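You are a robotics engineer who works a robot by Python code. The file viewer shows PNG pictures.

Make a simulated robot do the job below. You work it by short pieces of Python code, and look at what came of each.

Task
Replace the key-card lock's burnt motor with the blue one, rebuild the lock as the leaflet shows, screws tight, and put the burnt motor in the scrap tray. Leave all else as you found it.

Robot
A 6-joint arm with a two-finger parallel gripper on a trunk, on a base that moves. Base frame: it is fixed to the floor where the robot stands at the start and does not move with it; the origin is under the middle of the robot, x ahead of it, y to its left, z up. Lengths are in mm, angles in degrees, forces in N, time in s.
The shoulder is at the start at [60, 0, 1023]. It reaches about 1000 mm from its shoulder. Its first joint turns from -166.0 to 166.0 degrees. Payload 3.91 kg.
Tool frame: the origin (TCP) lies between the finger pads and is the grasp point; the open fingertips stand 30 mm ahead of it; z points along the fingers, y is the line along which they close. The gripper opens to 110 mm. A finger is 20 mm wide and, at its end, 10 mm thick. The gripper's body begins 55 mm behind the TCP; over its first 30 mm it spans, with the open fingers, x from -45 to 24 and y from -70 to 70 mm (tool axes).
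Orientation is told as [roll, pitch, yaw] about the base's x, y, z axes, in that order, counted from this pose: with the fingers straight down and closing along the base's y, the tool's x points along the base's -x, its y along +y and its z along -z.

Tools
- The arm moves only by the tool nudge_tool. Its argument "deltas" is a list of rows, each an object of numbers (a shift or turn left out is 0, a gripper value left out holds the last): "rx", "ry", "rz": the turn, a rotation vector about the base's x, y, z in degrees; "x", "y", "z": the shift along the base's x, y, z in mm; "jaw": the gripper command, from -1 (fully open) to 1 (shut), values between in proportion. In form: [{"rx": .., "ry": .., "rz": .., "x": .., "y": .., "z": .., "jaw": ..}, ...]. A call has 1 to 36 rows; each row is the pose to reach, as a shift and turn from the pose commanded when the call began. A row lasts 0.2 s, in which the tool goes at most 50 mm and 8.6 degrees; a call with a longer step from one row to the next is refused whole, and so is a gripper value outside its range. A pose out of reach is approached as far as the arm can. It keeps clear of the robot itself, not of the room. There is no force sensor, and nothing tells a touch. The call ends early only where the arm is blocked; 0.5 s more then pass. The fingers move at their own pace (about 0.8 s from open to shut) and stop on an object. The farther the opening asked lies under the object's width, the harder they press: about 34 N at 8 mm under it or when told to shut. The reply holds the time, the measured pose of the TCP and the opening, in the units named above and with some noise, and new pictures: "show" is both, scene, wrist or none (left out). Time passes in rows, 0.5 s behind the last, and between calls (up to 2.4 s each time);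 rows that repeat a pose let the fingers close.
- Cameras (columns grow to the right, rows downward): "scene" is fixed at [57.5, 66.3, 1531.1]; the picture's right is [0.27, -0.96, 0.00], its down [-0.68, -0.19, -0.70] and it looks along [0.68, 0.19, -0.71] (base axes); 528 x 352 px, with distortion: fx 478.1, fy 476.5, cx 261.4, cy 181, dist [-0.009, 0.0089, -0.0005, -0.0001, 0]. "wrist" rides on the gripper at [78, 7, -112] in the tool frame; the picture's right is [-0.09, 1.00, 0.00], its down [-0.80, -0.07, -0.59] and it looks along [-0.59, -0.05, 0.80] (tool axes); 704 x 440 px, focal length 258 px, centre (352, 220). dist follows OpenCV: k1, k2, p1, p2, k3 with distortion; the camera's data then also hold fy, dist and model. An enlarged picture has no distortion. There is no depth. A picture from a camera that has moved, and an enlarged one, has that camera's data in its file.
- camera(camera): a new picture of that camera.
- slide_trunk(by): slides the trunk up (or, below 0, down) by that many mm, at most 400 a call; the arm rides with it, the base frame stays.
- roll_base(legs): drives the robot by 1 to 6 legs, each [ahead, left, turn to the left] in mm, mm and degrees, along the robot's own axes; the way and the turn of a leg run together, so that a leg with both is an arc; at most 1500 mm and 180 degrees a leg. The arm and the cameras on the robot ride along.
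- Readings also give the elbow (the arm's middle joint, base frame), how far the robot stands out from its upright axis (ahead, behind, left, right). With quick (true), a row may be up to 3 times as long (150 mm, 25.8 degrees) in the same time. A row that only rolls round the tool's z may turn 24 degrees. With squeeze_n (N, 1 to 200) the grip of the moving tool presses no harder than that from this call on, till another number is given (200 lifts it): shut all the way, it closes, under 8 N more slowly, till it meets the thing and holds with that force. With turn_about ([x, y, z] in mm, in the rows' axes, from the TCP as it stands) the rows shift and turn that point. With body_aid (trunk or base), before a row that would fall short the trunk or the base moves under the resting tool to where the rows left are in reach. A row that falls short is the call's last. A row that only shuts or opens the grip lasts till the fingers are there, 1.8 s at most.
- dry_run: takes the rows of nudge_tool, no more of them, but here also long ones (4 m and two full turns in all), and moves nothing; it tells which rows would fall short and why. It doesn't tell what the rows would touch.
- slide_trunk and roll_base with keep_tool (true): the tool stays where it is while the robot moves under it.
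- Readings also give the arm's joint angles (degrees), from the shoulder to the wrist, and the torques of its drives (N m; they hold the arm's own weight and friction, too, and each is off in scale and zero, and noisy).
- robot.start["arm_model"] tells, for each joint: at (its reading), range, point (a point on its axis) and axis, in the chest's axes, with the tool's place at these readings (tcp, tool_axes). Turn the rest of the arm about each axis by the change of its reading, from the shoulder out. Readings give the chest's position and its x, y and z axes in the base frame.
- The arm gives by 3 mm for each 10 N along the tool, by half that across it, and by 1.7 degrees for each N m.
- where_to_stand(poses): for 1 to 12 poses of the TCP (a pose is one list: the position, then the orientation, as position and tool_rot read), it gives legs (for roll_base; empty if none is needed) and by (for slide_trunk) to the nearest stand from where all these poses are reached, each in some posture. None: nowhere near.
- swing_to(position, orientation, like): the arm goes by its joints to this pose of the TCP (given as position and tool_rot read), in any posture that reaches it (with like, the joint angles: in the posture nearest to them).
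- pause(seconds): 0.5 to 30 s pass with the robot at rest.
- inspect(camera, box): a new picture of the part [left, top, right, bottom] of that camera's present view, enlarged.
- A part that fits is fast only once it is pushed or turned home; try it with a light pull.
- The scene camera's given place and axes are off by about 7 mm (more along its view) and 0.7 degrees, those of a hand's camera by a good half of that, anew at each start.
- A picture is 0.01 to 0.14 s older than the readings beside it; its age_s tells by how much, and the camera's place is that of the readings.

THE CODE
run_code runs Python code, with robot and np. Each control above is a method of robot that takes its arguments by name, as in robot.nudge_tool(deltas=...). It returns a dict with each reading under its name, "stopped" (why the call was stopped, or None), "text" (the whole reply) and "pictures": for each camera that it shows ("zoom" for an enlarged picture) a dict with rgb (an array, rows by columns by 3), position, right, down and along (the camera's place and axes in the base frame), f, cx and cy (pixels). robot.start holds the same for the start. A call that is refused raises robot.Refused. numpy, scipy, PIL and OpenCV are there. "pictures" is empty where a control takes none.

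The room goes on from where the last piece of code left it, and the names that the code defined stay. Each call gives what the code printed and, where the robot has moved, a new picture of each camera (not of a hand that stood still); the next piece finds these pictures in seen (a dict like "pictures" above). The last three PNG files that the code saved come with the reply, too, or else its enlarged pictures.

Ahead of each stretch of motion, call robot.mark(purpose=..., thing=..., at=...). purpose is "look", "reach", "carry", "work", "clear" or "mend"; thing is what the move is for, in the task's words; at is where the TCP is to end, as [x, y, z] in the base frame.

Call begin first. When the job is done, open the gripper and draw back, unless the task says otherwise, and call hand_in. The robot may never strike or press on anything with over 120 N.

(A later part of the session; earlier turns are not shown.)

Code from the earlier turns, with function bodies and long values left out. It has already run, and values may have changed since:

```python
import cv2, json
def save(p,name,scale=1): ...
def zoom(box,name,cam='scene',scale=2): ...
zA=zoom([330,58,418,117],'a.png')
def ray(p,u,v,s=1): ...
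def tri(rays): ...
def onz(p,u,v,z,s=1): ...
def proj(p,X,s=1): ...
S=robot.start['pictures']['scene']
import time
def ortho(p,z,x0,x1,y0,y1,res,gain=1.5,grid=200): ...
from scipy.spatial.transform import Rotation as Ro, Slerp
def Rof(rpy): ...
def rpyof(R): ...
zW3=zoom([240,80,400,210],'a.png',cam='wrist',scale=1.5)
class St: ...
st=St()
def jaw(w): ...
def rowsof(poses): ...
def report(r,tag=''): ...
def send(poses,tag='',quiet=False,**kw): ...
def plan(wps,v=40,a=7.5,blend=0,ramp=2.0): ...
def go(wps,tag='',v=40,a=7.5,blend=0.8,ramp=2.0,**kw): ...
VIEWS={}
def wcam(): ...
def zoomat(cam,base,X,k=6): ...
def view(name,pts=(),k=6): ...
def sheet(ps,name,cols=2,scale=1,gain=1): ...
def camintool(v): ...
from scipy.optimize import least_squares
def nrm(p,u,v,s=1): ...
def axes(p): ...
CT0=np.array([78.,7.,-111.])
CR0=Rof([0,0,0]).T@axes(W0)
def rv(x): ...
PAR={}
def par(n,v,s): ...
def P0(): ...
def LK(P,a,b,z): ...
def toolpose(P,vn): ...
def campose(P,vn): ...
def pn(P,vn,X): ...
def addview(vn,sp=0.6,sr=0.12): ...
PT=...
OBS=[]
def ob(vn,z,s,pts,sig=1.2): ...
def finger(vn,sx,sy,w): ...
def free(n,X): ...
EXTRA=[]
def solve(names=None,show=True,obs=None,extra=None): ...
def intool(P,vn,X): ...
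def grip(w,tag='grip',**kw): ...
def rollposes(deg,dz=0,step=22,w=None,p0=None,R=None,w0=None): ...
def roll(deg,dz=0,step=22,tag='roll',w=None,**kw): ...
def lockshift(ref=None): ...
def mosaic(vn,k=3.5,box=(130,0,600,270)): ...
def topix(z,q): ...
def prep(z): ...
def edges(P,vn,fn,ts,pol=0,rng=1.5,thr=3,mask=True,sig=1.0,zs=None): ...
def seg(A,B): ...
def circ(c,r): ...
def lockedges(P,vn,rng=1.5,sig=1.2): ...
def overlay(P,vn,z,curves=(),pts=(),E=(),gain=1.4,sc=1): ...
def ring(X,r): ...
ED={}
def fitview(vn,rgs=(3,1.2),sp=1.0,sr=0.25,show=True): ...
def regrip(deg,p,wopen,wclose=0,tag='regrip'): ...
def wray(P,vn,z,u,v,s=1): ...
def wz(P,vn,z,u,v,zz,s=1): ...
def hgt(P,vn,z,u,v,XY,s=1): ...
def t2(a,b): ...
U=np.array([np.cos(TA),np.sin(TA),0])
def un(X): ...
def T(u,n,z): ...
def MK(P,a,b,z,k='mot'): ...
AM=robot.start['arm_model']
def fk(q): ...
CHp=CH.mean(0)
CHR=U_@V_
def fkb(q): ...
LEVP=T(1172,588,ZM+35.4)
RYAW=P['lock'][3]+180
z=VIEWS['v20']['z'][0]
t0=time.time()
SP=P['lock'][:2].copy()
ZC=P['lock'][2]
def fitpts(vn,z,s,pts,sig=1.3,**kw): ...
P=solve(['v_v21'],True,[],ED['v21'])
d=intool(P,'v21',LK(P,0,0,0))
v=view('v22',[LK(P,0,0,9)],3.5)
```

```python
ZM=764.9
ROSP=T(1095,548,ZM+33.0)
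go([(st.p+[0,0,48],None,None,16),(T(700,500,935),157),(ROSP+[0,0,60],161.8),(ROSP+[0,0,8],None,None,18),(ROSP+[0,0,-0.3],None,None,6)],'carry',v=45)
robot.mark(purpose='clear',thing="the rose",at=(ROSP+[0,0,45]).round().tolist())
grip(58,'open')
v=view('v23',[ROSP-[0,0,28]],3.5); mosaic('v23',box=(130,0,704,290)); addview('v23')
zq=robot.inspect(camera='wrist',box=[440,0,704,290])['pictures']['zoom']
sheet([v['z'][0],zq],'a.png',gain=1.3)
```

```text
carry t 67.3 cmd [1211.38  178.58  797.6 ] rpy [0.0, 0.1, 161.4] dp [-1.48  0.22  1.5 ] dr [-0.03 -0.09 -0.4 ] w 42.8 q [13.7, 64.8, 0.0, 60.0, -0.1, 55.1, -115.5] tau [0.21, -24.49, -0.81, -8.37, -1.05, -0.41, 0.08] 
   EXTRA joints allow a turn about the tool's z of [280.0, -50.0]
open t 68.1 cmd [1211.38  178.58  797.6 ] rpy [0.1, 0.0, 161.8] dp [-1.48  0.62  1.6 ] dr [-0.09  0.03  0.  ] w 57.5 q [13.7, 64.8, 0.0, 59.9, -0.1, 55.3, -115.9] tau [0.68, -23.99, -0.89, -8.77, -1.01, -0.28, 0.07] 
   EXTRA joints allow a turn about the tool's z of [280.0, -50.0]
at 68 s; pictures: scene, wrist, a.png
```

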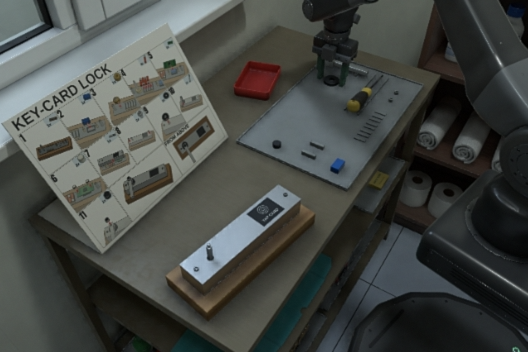

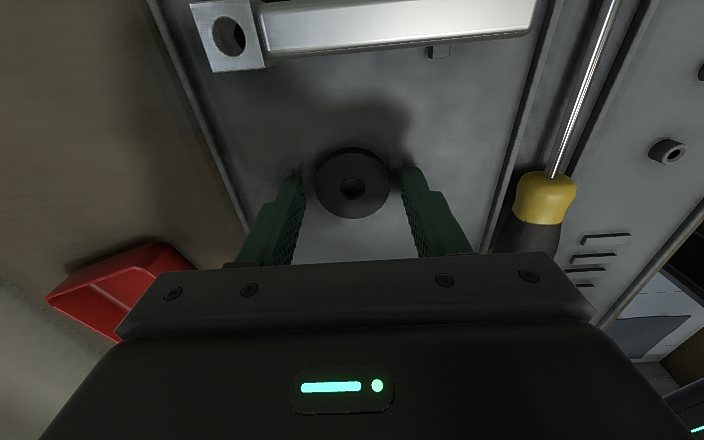

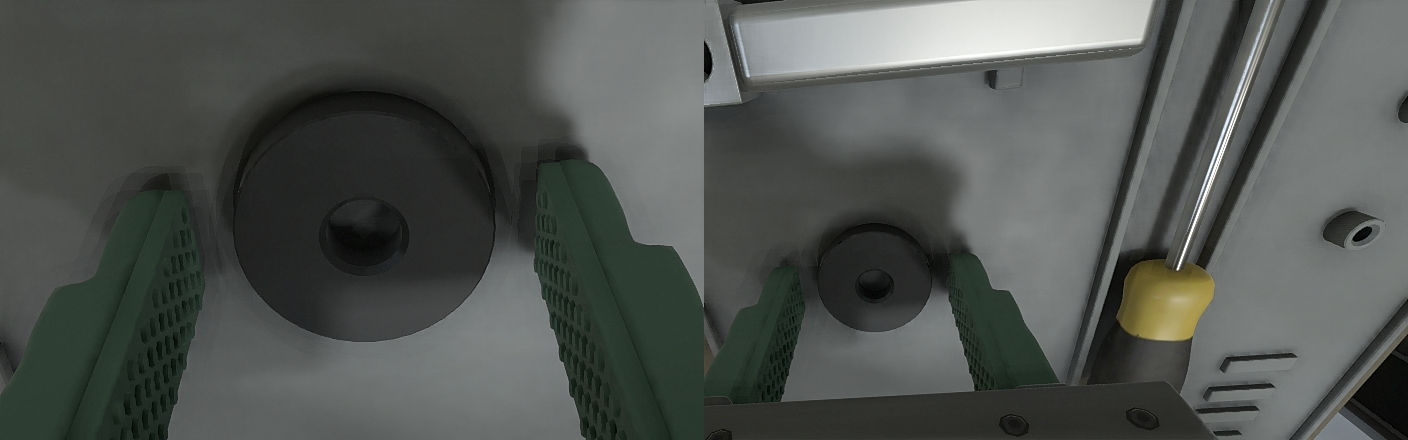

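```python
b=VIEWS['v23']['base']
z1=zoomat('wrist',b,(546,190),5); z2=zoomat('wrist',b,(667,152),5); VIEWS['v23']['z']+=[z1,z2]
zt=robot.inspect(camera='scene',box=[355,66,399,95])['pictures']['zoom']
zh=robot.inspect(camera='scene',box=[330,70,400,117])['pictures']['zoom']
sheet([z1,z2,zt,zh],'a.png',gain=1.4)
t=zW3['rgb'][270:340,150:260]; save(dict(rgb=(255*(t/255.)**.6).astype(np.uint8)),'b.png',6)
zz=robot.inspect(camera='scene',box=[285,0,405,80])['pictures']['zoom']; sheet([zz],'c.png',cols=1,scale=2,gain=1.8)
```

```text
at 68 s; pictures: a.png, b.png, c.png
```

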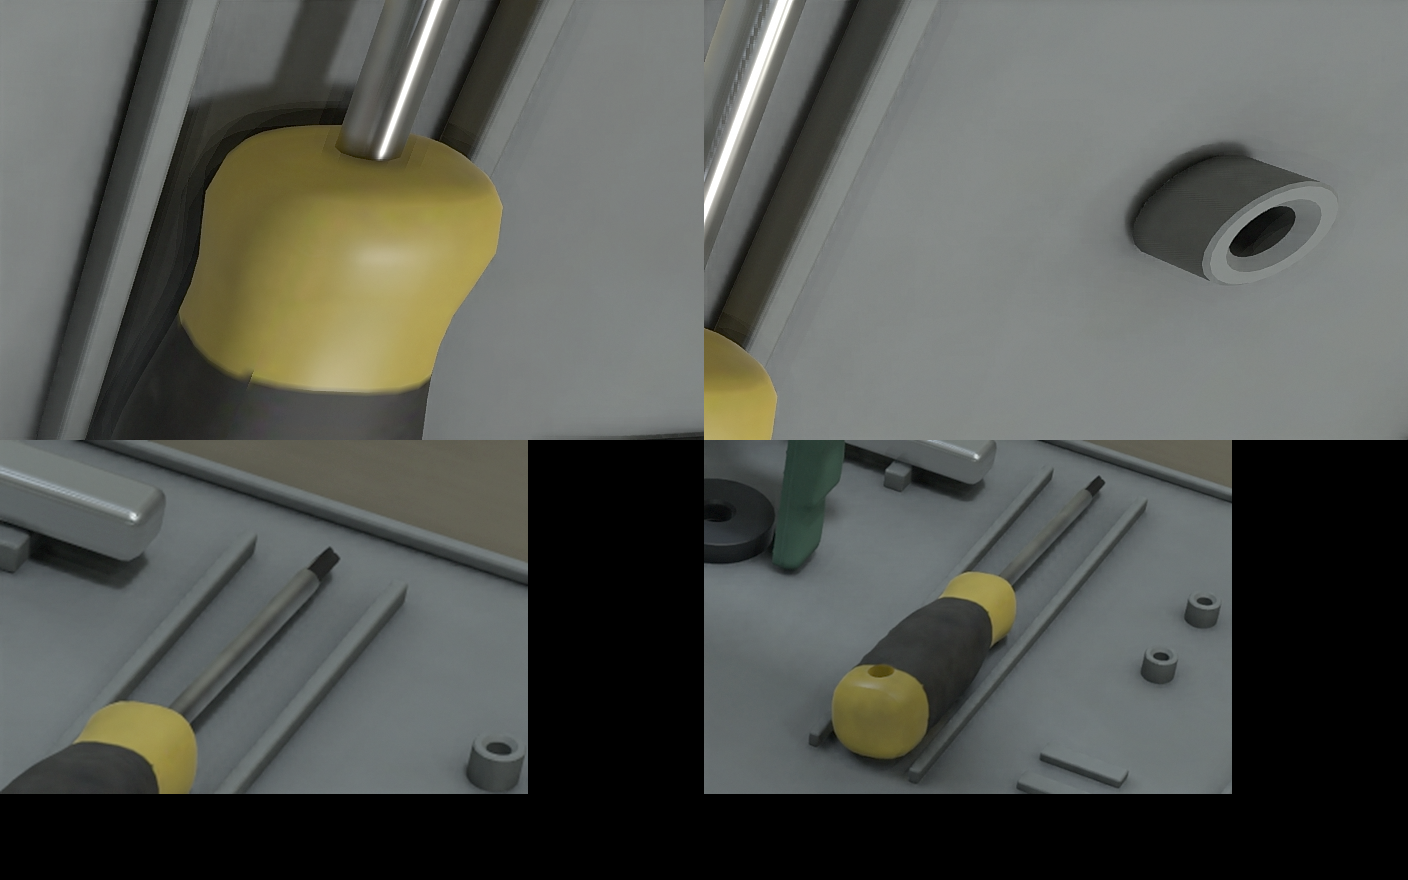

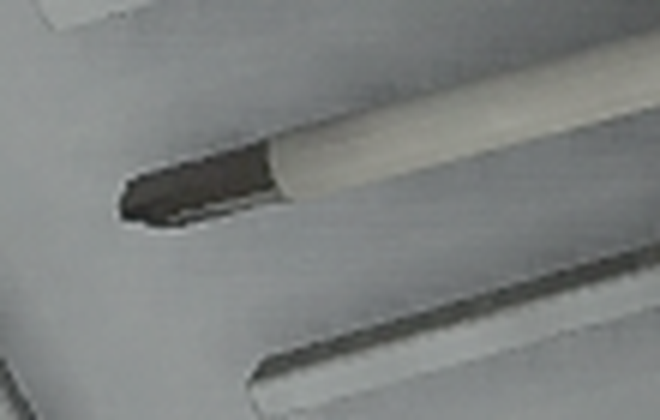

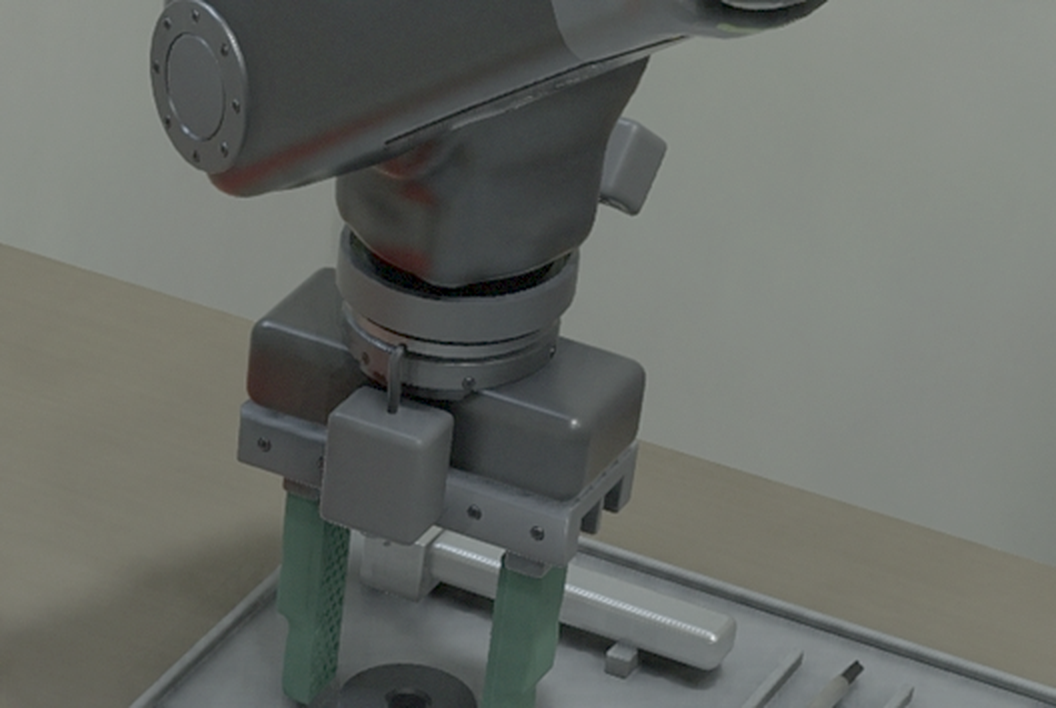

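```python
ob('v23',z2,1,dict(cup1=(566,232)),1.5)
free('sdj',[1190,67,776]); ob('v23',z1,1,dict(sdj=(372,146)),3); ob('v0',zW3,1.5,dict(sdj=(530,386)),3)
free('sdn',[1265,44,771]); ob('v0',zW3,1.5,dict(sdn=(295,446)),1.5); ob('S',zA,2,dict(sdn=(613,228)),2)
EXTRA[:]=[e for k in ED for e in ED[k]]
P=solve(show=['he','lock','cb','v_v23','mot'])
for n in ('sdj','sdn','sdtip','sdhole','cup1','cup2'): print(n,un(P['p_'+n]))
print('mat',P['mot'][2]-P['motd'][2])
ax=(P['p_sdn']-P['p_sdj']); ax/=np.linalg.norm(ax); print('axis',un(ax)*100)
def offaxis(c,d,A,ax):
    n=np.cross(ax,d); n/=np.linalg.norm(n); t=np.linalg.lstsq(np.stack([ax,-d],1),c-A,rcond=None)[0]; return t[0],(c-A)@n
for uv in [(545,334),(590,325),(640,298),(700,276),(776,258),(812,253),(842,304),(560,420),(612,404),(660,401),(730,385),(800,368),(825,363)]:
    print(uv,np.round(offaxis(*wray(P,'v0',zW3,*uv,1.5),P['p_sdj'],ax),1))
for uv in [(204,570),(357,580),(290,654),(458,445),(497,410),(420,545),(330,425),(265,480)]:
    print('S',uv,np.round(offaxis(*wray(P,'S',zA,*uv,2),P['p_sdj'],ax),1))
for n,uv in dict(a=(167,60),b=(196,60)).items(): print('rail',un(wz(P,'v23',z1,*uv,769.5)))
for n,uv in dict(a=(512,60),b=(540,60)).items(): print('rail',un(wz(P,'v23',z1,*uv,769.5)))
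```

```text
he [-2.15 -0.57  2.92  0.17  0.03 -0.26] +- [0.34 0.22 0.56 0.07 0.07 0.08]
lock [513.16 281.79 833.06 -27.08] +- [0.27 0.24 0.6  0.08]
cb [29.54] +- [0.07]
mot [868.37 106.47 780.38 -18.04] +- [0.69 0.51 0.77 0.32]
v_v23 [-0.27  0.27 -0.05  0.01  0.   -0.04] +- [0.59 0.57 0.58 0.12 0.12 0.12]
rms 0.5507079564413333 [('v2', 'f_v2_-1_-1', [1.1, 2.5]), ('v2', 'f_v2_1_1', [-2.2, 0.4])]
sdj [1097.55  438.86  776.8 ]
sdn [1182.17  436.45  774.49]
sdtip [1198.77  437.63  771.17]
sdhole [1008.34  440.98  796.54]
cup1 [1102.45  373.52  772.72]
cup2 [1141.71  373.5   773.4 ]
mat 764.9006459474181
axis [99.92 -2.84 -2.73]
(545, 334) [ -9.4 -14.6]
(590, 325) [-24.5 -13.8]
(640, 298) [-42.4 -17.9]
(700, 276) [-62.6 -19.7]
(776, 258) [-86.9 -19.2]
(812, 253) [-98.  -17.9]
(842, 304) [-103.9   -0.9]
(560, 420) [-6.9 12.8]
(612, 404) [-25.1  11.8]
(660, 401) [-40.7  14.5]
(730, 385) [-64.1  14.9]
(800, 368) [-87.  15.]
(825, 363) [-95.   15.3]
S (204, 570) [-102.7   10.9]
S (357, 580) [-70.1 -14.3]
S (290, 654) [-103.  -15.]
S (458, 445) [-12.5  -9.6]
S (497, 410) [  6.  -10.5]
S (420, 545) [-47. -19.]
S (330, 425) [-38.7  13.8]
S (265, 480) [-67.6  15.3]
rail [1106.18  459.63  769.5 ]
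rail [1105.91  456.42  769.5 ]
rail [1103.04  421.46  769.5 ]
rail [1102.78  418.37  769.5 ]
at 68 s; pictures: none, as the robot has not moved
```

```python
def ik(p,R,q0=None):
    q0=np.array(st.last['joint angles'] if q0 is None else q0,float); fr=[0,1,3,4,5,6]
    def res(x):
        q=q0.copy(); q[fr]=x; a,b=fkb(q); return np.concatenate([a-p,Ro.from_matrix(b@R.T).as_rotvec(degrees=True)*5])
    s=least_squares(res,q0[fr]); q=q0.copy(); q[fr]=s.x; return q,np.abs(s.fun).max()
def skel(q):
    Rt=np.eye(3); t=np.zeros(3); out=[]
    for i in range(7):
        ax=np.array(AM['axis'][i]); pt=np.array(AM['point'][i]); out.append((CHp+CHR@(Rt@pt+t),CHR@Rt@ax))
        if np.linalg.norm(ax)<.5: continue
        Ri=rv(ax/np.linalg.norm(ax)*(q[i]-AM['at'][i])); t=t+Rt@(pt-Ri@pt); Rt=Rt@Ri
    return out
def tiltR(th):
    c,s=np.cos(np.radians(th)),np.sin(np.radians(th)); Z=np.array([0,0,1.]); z=U*c-Z*s; x=U*s+Z*c; return np.stack([x,np.cross(z,x),z],1)
RG=tiltR(26); PG=T(1012,438.3,792.9)
ps=plan([(st.p+[0,0,50],None,60,25),(T(1020,470,880),tiltR(50)),(T(985,438.3,835),RG,56),(PG,RG)])
q=None
for p,R,w in ps[::2]+ps[-1:]:
    q,e=ik(p,R,q); print(q,round(e,2))
sk=skel(q)
for i in (3,5,6): print(i,un(sk[i][0]),un(sk[i][1]))
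print(robot.dry_run(deltas=rowsof(ps))['text'])
```

```text
[  13.95   64.92    0.     58.78    0.12   56.32 -116.25] 0.0
[  13.96   61.15    0.     58.65    0.12   60.22 -116.24] 0.0
[  8.6   54.52   0.    75.74 -18.7   46.08 -98.21] 0.0
[  3.76  50.5    0.    91.26 -47.01  39.7  -68.61] 0.0
[ -0.19  50.53   0.   102.1  -73.32  45.01 -39.45] 0.0
[ -4.37  57.68   0.   106.84 -88.21  57.79 -18.18] 0.0
[ -2.58  65.73   0.   105.48 -95.27  62.75  -9.73] 0.0
[ -1.75  66.88   0.   104.89 -96.38  62.68  -9.09] 0.0
3 [ 822.2   372.09 1236.99] [-0.98  0.18 -0.  ]
5 [827.77 438.31 882.82] [-0.07 -0.99 -0.14]
6 [890.67 438.37 852.09] [ 0.9  -0.   -0.44]
every row is in reach
at 68 s; pictures: scene, wrist
```

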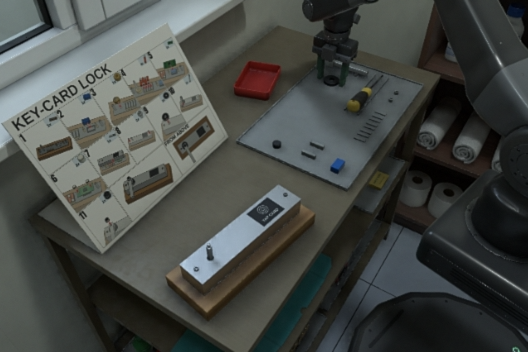

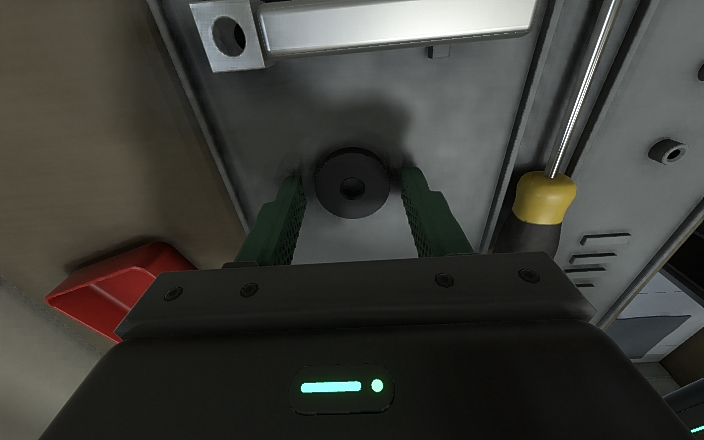

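```python
robot.mark(purpose='reach',thing="the screwdriver",at=PG.round().tolist())
go([(st.p+[0,0,45],None,58,25),(T(1020,470,870),tiltR(52)),(T(985,438.3,825),RG,54),(T(992,438.3,812),RG,54,8)],'v24')
v=view('v24',[T(1030,438,782),T(1195,438,772)],4); mosaic('v24'); addview('v24',1,.2); P=P0()
zz=robot.inspect(camera='scene',box=[265,45,415,175])['pictures']['zoom']; sheet([zz],'b.png',cols=1,scale=2,gain=1.6)
zt=zoomat('wrist',v['base'],T(1195,438,772),6); v['z'].append(zt)
sheet([overlay(P,'v24',v['z'][0],[np.array([T(995,438.3,782),T(1199,438,772)])],[P['p_sdhole'],P['p_sdj']]),overlay(P,'v24',zt,[],[P['p_sdtip'],P['p_sdn']])],'a.png')
```

```text
v24 t 71.4 cmd [1079.27  106.54  812.  ] rpy [-0.7, 63.9, 161.2] dp [0.13 1.06 3.6 ] dr [ 0.32 -0.    0.03] w 54.0 q [-5.0, 63.7, 0.0, 106.8, -92.6, 63.1, -10.2] tau [0.03, -18.9, -0.86, -2.08, -0.33, 1.06, 0.05] 
   EXTRA joints allow a turn about the tool's z of [180.0, -160.0]
at 71 s; pictures: scene, wrist, b.png, a.png
```

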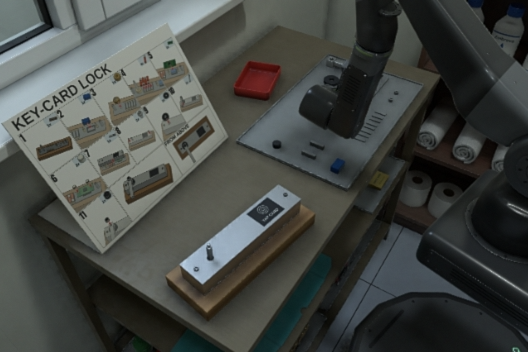

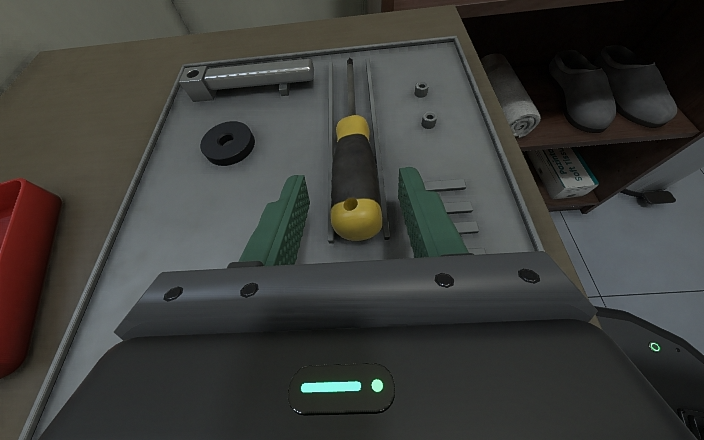

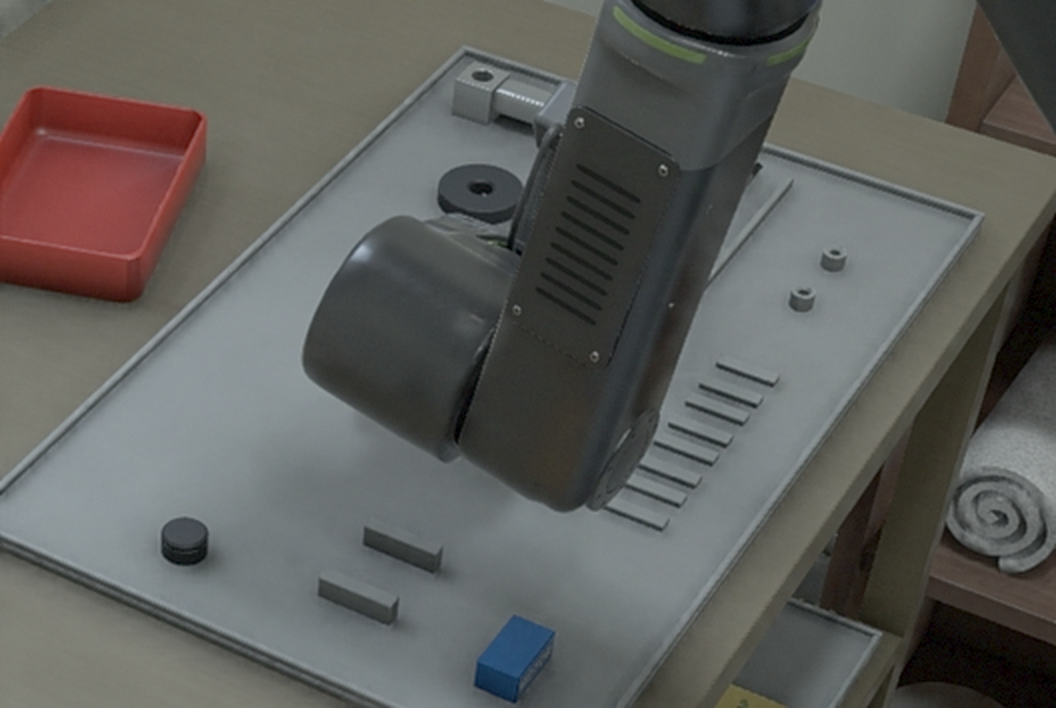

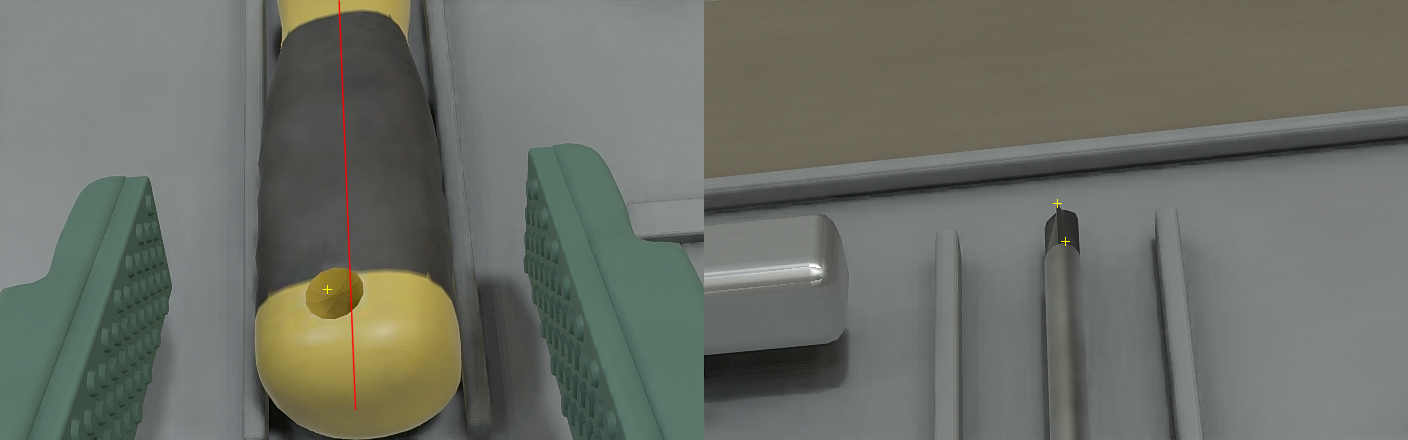

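```python
PG=T(1012,437.9,793.4)
go([(PG,RG,48)],'v25',v=8)
v=view('v25',[T(1030,438,782),P['p_cup1'],T(1195,438,772)],4); addview('v25',1.2,.2); P=P0()
sheet([overlay(P,'v25',v['z'][0],[np.array([T(995,438.3,782),T(1199,438,772)])],[P['p_sdhole'],P['p_sdj']]),overlay(P,'v25',v['z'][1],[],[P['p_cup1'],P['p_cup2'],P['p_sdtip'],P['p_sdn']])],'a.png')
```

```text
v25 t 72.9 cmd [1098.14   99.91  793.4 ] rpy [0.5, 64.0, 162.3] dp [-1.94 -0.71  0.8 ] dr [-0.21  0.07  0.05] w 49.0 q [-2.2, 66.5, 0.0, 105.6, -96.0, 63.0, -9.0] tau [1.04, -19.58, -0.78, -1.04, -0.38, 1.26, 0.08] 
   EXTRA joints allow a turn about the tool's z of [180.0, -160.0]
at 73 s; pictures: scene, wrist, a.png
```

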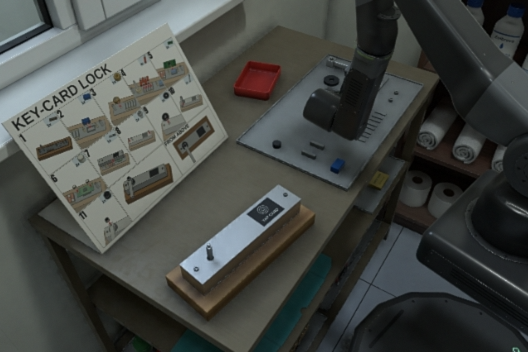

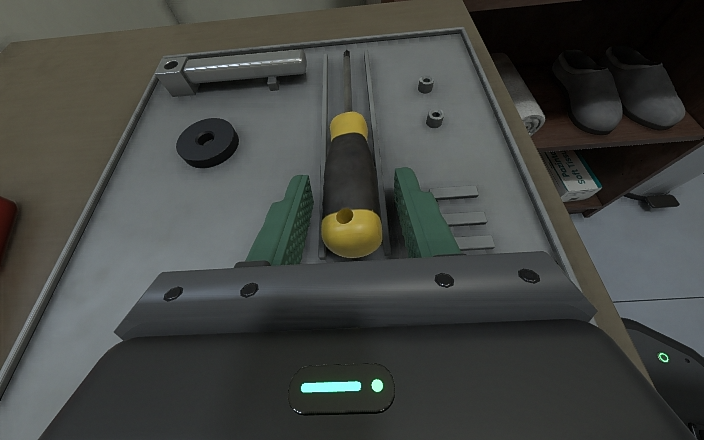

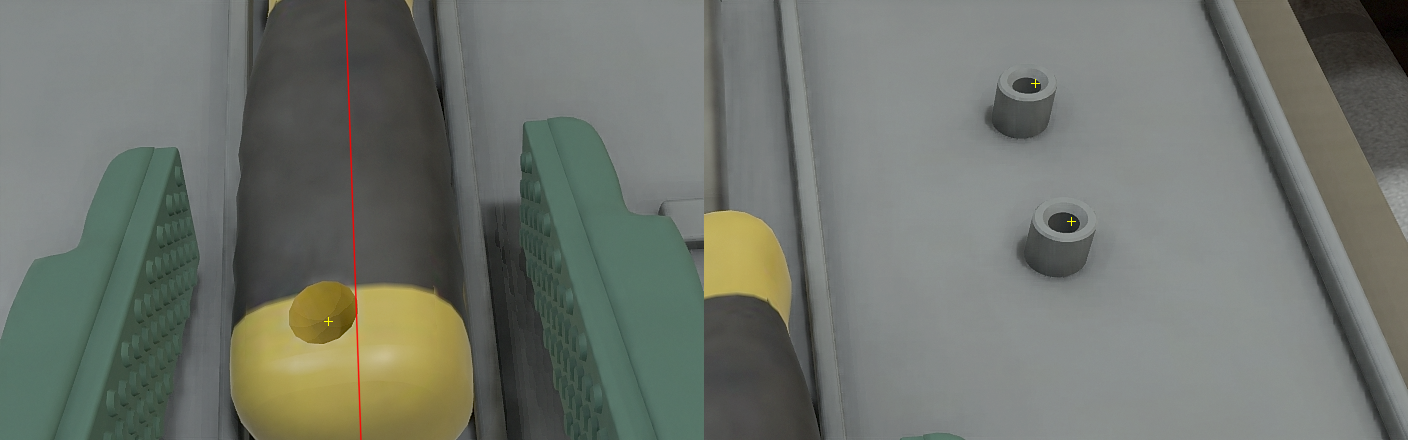

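```python
grip(0)
v=view('v26',[T(1030,438,782),T(1195,438,772),P['p_cup1']],4); addview('v26',1.2,.2)
robot.mark(purpose='carry',thing="the screwdriver",at=[700,190,1000])
go([(PG+[0,0,30],)],'lift',v=10)
v2=view('v27',[T(1030,438,812),T(1195,438,802)],4); addview('v27',1.2,.2); P=P0()
zt=zoomat('wrist',v2['base'],T(1195,438,802),6); v2['z'].append(zt)
sheet(v['z'][:2]+[v2['z'][0],zt],'a.png',gain=1.3)
```

```text
grip t 74.6 cmd [1098.14   99.91  793.4 ] rpy [0.2, 63.8, 162.0] dp [-2.24 -1.41  2.7 ] dr [-0.02  0.22  0.02] w 32.3 q [-2.1, 66.3, 0.0, 105.6, -96.1, 62.8, -8.9] tau [0.39, -19.54, -1.15, -1.79, -0.27, 1.56, 0.08] 
   EXTRA joints allow a turn about the tool's z of [180.0, -160.0]
lift t 76.1 cmd [1098.14   99.91  823.4 ] rpy [0.2, 63.8, 161.9] dp [-0.44  0.29  1.3 ] dr [-0.02  0.22 -0.08] w 32.3 q [-2.3, 62.3, 0.0, 107.0, -94.6, 62.6, -11.9] tau [0.26, -19.0, -0.9, -2.01, -0.28, 1.63, 0.09] 
   EXTRA joints allow a turn about the tool's z of [180.0, -160.0]
at 76 s; pictures: scene, wrist, a.png
```

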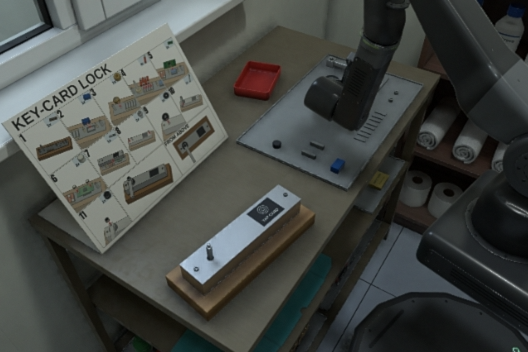

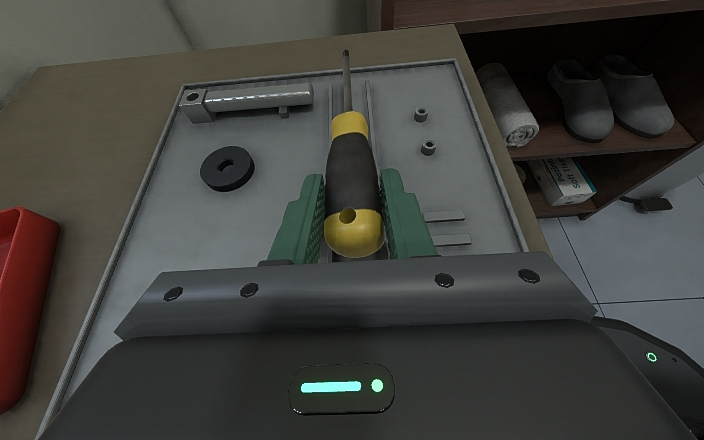

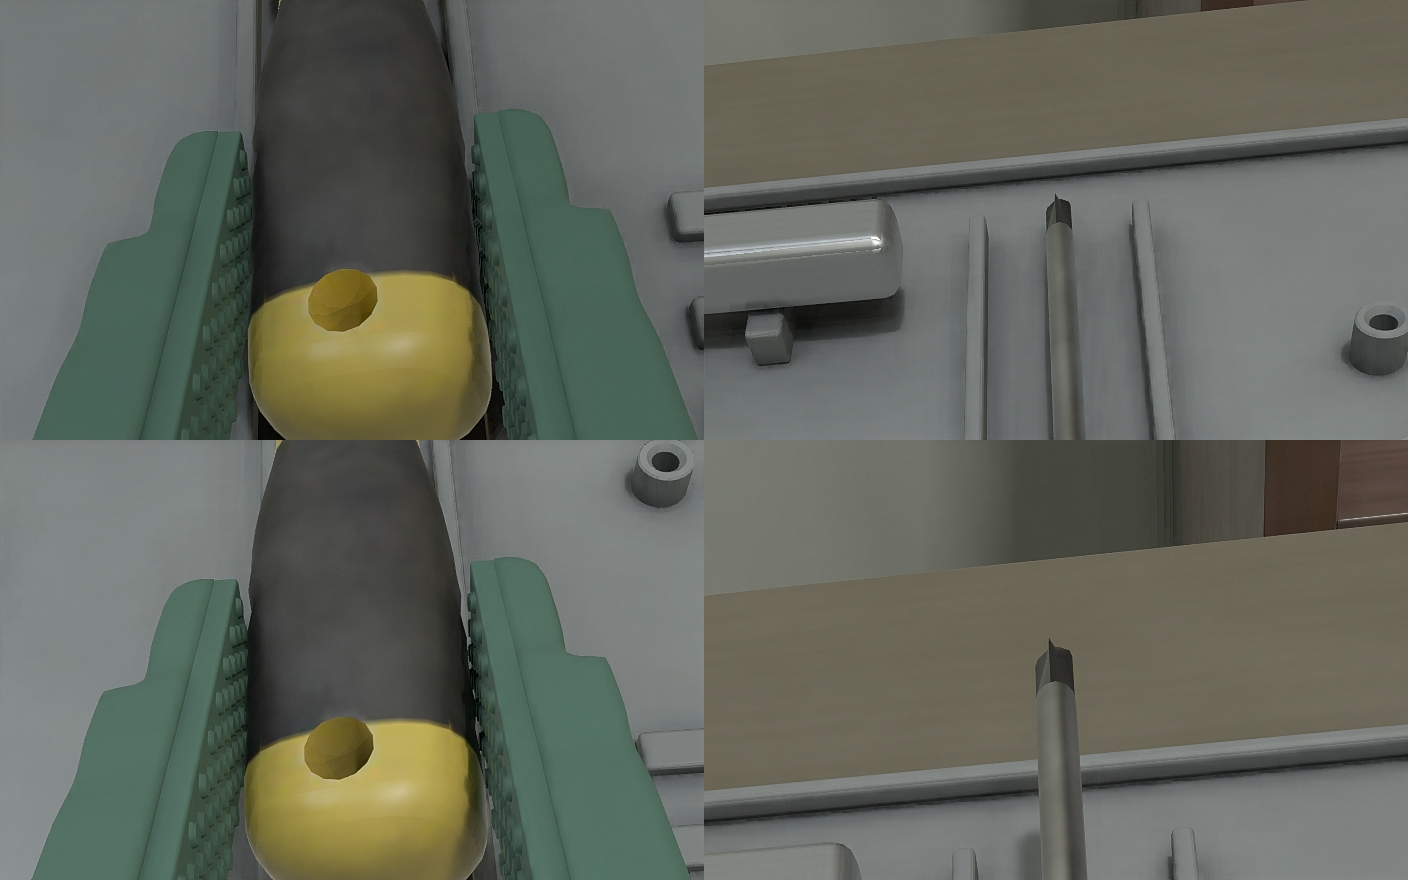

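```python
def rect(P,vn,C,half=8,res=0.05,ang=None,zs=None):
    """top view (lock's a axis to the right) of the plane through C"""
    t=np.radians(P['lock'][3] if ang is None else ang); A=np.array([np.cos(t),np.sin(t),0]); B=np.array([-np.sin(t),np.cos(t),0])
    g=np.arange(-half,half+1e-6,res); G=np.array(C)+g[None,:,None]*A-g[:,None,None]*B; q=pn(P,vn,G); best=None
    for z in (zs or VIEWS[vn]['z']):
        px=topix(z,q); H,W=z['rgb'].shape[:2]; ins=((px[...,0]>0)&(px[...,0]<W)&(px[...,1]>0)&(px[...,1]<H)).mean(); sc=(round(ins,2),z['f'])
        if best is None or sc>best[0]: best=(sc,z,px)
    _,z,px=best; return cv2.remap(z['rgb'],px[...,0].astype(np.float32),px[...,1].astype(np.float32),cv2.INTER_CUBIC)
ims=[rect(P,k,PT['s1'](P)) for k in ('v1','v13','S')]+[rect(P,k,PT['s0'](P)) for k in ('v2','v4','v6','v15','v13')]
sheet(ims,'a.png',cols=4,gain=1.4)
al=np.radians(23)
def tooltri(z,u,v,s=1):
    d=rv(P['he'][3:])@CR0@np.append(nrm(z,u,v,s),1); return CT0+P['he'][:3],d/np.linalg.norm(d)
for n,uv in dict(neck=(352,248),low=(358,430),tipside=(350,213)).items():
    c,d=tooltri(zt,*uv); print(n,c,d)
print('tip in tool from table',intool(P,'v26',P['p_sdtip']),intool(P,'v26',P['p_sdj']))
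```

```text
neck [  75.85    6.43 -108.08] [-0.07 -0.03  1.  ]
low [  75.85    6.43 -108.08] [-0.16 -0.03  0.99]
tipside [  75.85    6.43 -108.08] [-0.05 -0.03  1.  ]
tip in tool from table [ 61.89   0.27 177.62] [22.59 -0.96 84.17]
at 76 s; pictures: a.png
```

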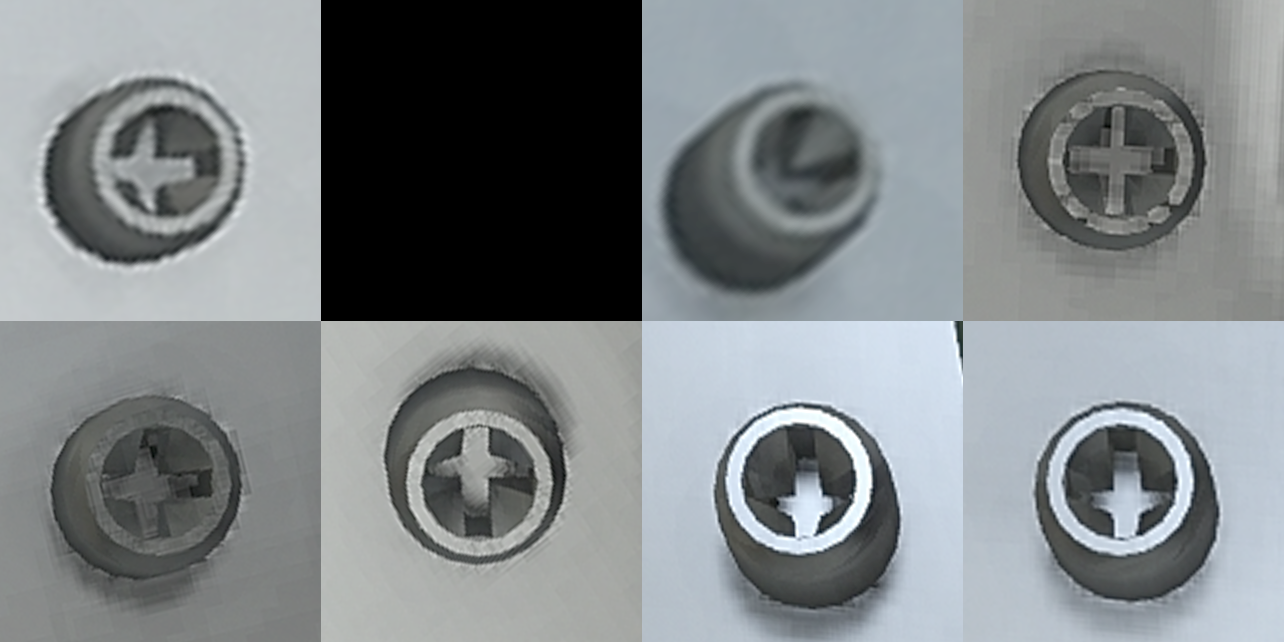

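```python
class D: pass
drv=D(); drv.tip=np.array([61.9,0.0,177.6]); drv.ax=np.array([np.sin(al),0,np.cos(al)])
def align(a,b):
    c=np.cross(a,b); s=np.linalg.norm(c); return Ro.from_rotvec(c/s*np.arctan2(s,a@b)).as_matrix() if s>1e-9 else np.eye(3)
def drvR(psi,beta=0): return Rof([0,0,psi])@rv([0,beta,0])@align(drv.ax,np.array([0,0,1.]))
def drvpose(tip,psi,beta=0): R=drvR(psi,beta); return (np.array(tip,float)-R@drv.tip,R,st.w)
def tipnow(): return st.p+st.R@drv.tip
def smooth(n,rp=2.0):
    t=np.linspace(0,n,n*20+1); v=np.clip(np.minimum(t,n-t)/min(rp,n/2),0,1); s=np.concatenate([[0],np.cumsum((v[1:]+v[:-1])/2)]); return (s/s[-1])[20::20]
def check(ps,show=False):
    p,R=st.p,st.R; q=None; Q=[]; m=[0,0]
    for a,b,_ in ps:
        m=[max(m[0],np.linalg.norm(a-p)),max(m[1],np.degrees(Ro.from_matrix(b@R.T).magnitude()))]; p,R=a,b
        q,e=ik(a,b,q); Q.append(q); assert e<0.5,e
    Q=np.array(Q); print('rows',len(ps),'max step',np.round(m,1),'qmin',Q.min(0),'qmax',Q.max(0),'max dq',np.abs(np.diff(Q,axis=0)).max(0) if len(Q)>1 else '')
print(np.degrees(Ro.from_matrix(drvR(161.8,87)@st.R.T).magnitude()))
S1=PT['s1'](P); S0=PT['s0'](P); print(S1,S0)
t0_=tipnow(); t1_=S1+[0,0,12]; ps=[]
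ss=lambda x:(lambda y:y*y*(3-2*y))(np.clip(x,0,1))
for s in smooth(34):
    tip=t0_+(t1_-t0_)*ss(s/0.92); tip[2]=t0_[2]+(890-t0_[2])*ss(s/0.35)+(t1_[2]-890)*ss((s-0.72)/0.28)
    ps.append(drvpose(tip,161.8+(-38-161.8)*(0.75*s+0.25*s*s),87*(1-s)**2))
check(ps); print(robot.dry_run(deltas=rowsof(ps))['text'])
```

```text
9.518572927463015e-15
[693.67 189.48 836.95] [483.86 296.77 836.95]
rows 34 max step [28.   7.7] qmin [-51.77  14.39   0.    64.96 -92.04  58.12 -54.78] qmax [ -1.2   61.72   0.   105.47   0.28  84.69 150.37] max dq [ 5.21  3.17  0.    5.75 12.33  4.72 13.67]
would fall short: row 31, 32, 33, 34 (row 31: joint 6 at its end (1 is at the shoulder); short by 1.0 mm and 41.0 degrees; another posture of the arm reaches the last pose; with body_aid the robot looks for a place from which the rows are in reach)
at 76 s; pictures: scene, wrist
```

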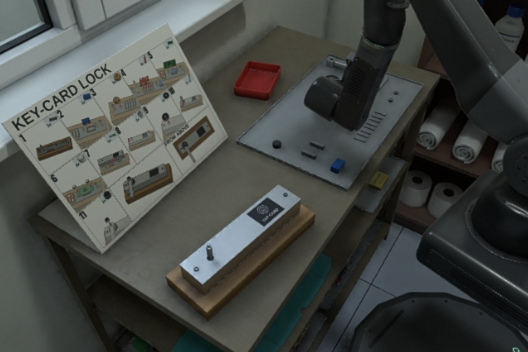

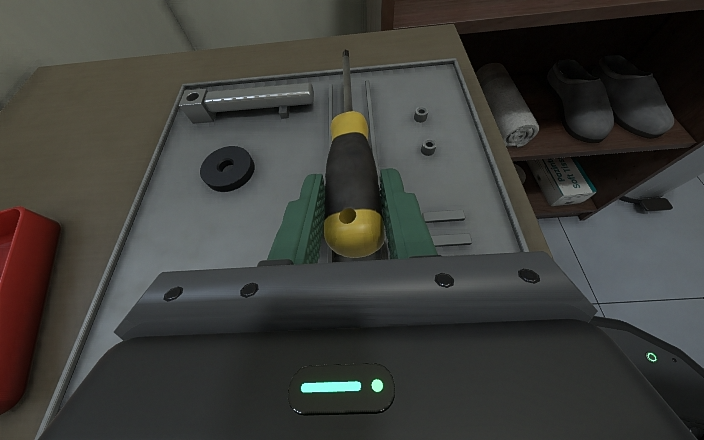

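```python
def rowsof(poses):
    rows=[]; prev=np.zeros(3)
    for p,R,w in poses:
        x=Ro.from_matrix(R@st.R.T).as_rotvec(degrees=True); d=np.array(p)-st.p; n=np.linalg.norm(x)
        if n>1e-6:
            y=x*(1-360/n)
            if np.linalg.norm(y-prev)<np.linalg.norm(x-prev): x=y
        prev=x
        rows.append(dict(x=float(d[0]),y=float(d[1]),z=float(d[2]),rx=float(x[0]),ry=float(x[1]),rz=float(x[2]),jaw=jaw(w)))
    return rows
t=robot.dry_run(deltas=rowsof(ps))['text']; print(t)
if t.startswith('every row'):
    send(ps,'v28')
    v=view('v28',[S1+[0,0,6]],6); mosaic('v28',box=(150,0,560,260)); P=fitview('v28')
    zs=zoomat('scene',S,(281,188),6); v['sz']=zs
    sheet([overlay(P,'v28',v['z'][0],[],[S1,toolpose(P,'v28')[0]+toolpose(P,'v28')[1]@drv.tip]),overlay(P,'S',zs,[],[S1,toolpose(P,'v28')[0]+toolpose(P,'v28')[1]@drv.tip])],'a.png')
```

```text
every row is in reach
v28 t 83.9 cmd [ 683.88  197.12 1036.62] rpy [-0.1, -22.9, -38.0] dp [-0.08 -1.02  2.38] dr [-0.01  0.14 -0.04] w 32.3 q [-49.5, 30.6, 0.0, 85.4, -12.3, 83.7, 150.4] tau [0.82, -15.22, -0.78, -9.49, -1.46, 0.25, 0.03] 
   EXTRA joints allow a turn about the tool's z of [20.0, -320.0]
v28 delta [-0.58  0.06  0.93 -0.05  0.16  0.12] n 31 med 0.1
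at 84 s; pictures: scene, wrist, a.png
```

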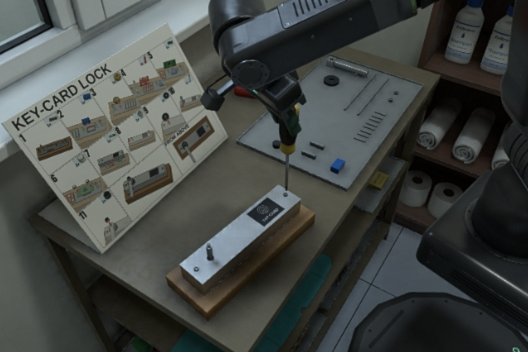

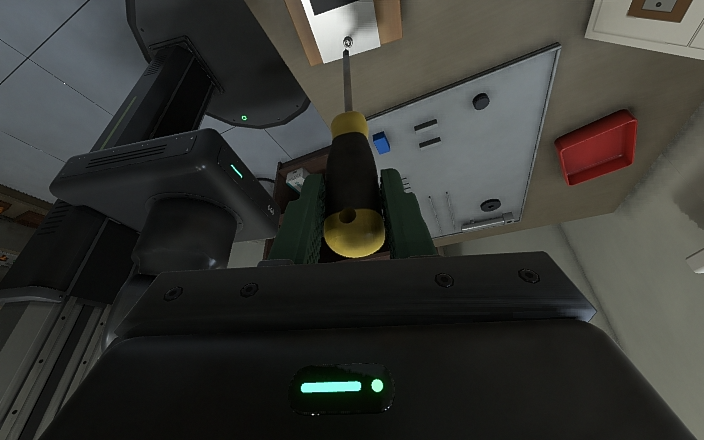

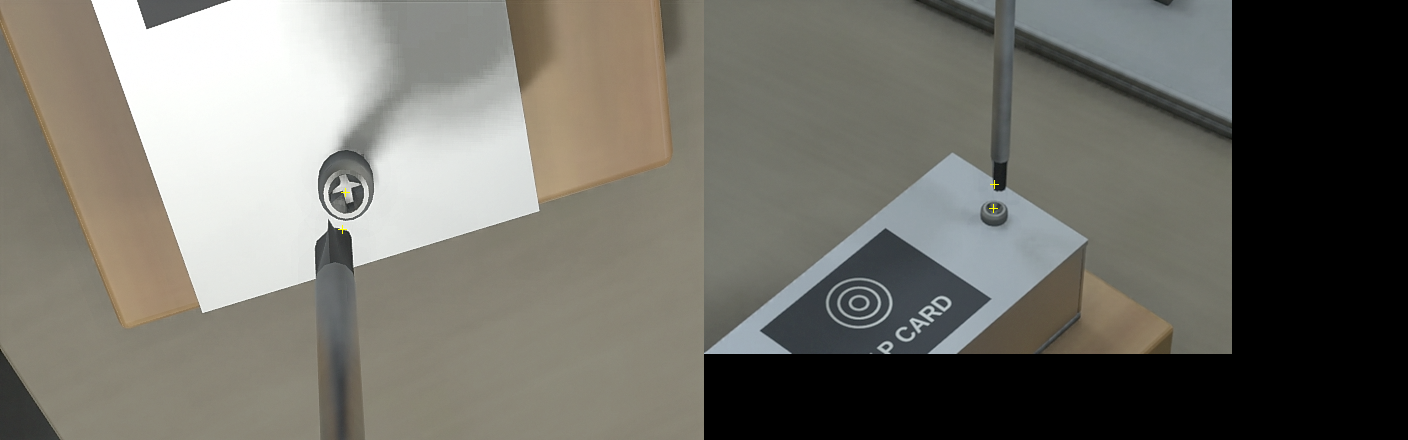

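```python
def crop(im,c,h=60,sc=5):
    c=np.round(c).astype(int); im=cv2.copyMakeBorder(im,h,h,h,h,cv2.BORDER_CONSTANT); return cv2.resize(im[c[1]:c[1]+2*h,c[0]:c[0]+2*h],None,fx=sc,fy=sc,interpolation=cv2.INTER_CUBIC)
def shaftfit(P,vn,zw,zsn,tip0,rng=1.2):
    """fit the shaft's line (through z=tip0[2]) from its two silhouettes in both cameras"""
    par('shaft',[tip0[0],tip0[1],0,0,3.3],[5,5,.05,.05,1]); P=P0()
    def sil(view_,sgn):
        def fn(P,t):
            x,y,sx,sy,r=P['shaft']; A=np.stack([x+sx*t,y+sy*t,tip0[2]+t],-1); a=np.array([sx,sy,1.]); c,_=campose(P,view_); n=np.cross(a,A-c); n/=np.linalg.norm(n,axis=-1,keepdims=True); return A+sgn*r*n
        return fn
    for rg in (rng*2,rng,0.6):
        E=[edges(P,k,sil(k,sg),np.linspace(18,95,30),0,rg,thr=1.5,mask=False,zs=zz) for k,zz in ((vn,zw),('S',zsn)) for sg in (1,-1)]; E=[e for e in E if e]
        P=solve(['shaft'],False,[],E)
    print('shaft',np.round(P['shaft'],3).tolist(),[e.n for e in E],[round(float(np.median(np.abs(e(P)))),2) for e in E])
    return P,E
v=VIEWS['v28']; zw2=zoomat('wrist',v['base'],(348,85),6); zs2=zoomat('scene',S,(283,170),6); v['z'].append(zw2)
ob('v28',v['z'][0],1,dict(s1=(347.5,195.5),covFR=(202,313),covFL=(539,211)),0.7); P=solve(['v_v28'],True,[o for o in OBS if o[0]=='v28'],ED['v28'])
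P,E=shaftfit(P,'v28',[v['z'][0],zw2],[v['sz'],zs2],S1+[1,-1.5,10])
x,y,sx,sy,r_=P['shaft']; line=np.array([[x+sx*t,y+sy*t,S1[2]+10+t] for t in (-12,100)])
A=overlay(P,'v28',v['z'][0],[line,ring(S1,3.3)],[],E); B=overlay(P,'S',v['sz'],[line,ring(S1,3.3)],[],E)
sheet([crop(A,(340,225),70,4),crop(B,(293,185),70,4),crop(v['z'][0]['rgb'],(340,225),70,4),crop(v['sz']['rgb'],(293,185),70,4)],'a.png',gain=1.2)
```

```text
v_v28 [-0.88  0.09  0.93 -0.06  0.09  0.17] +- [0.64 0.6  0.38 0.17 0.18 0.1 ]
rms 2.252272852840514 [('v28', 's1', [-2.7, -4.7])]
shaft [692.095, 187.736, 0.002, 0.011, 3.05] [28, 29, 30, 28] [0.19, 0.17, 0.06, 0.2]
at 84 s; pictures: a.png
```

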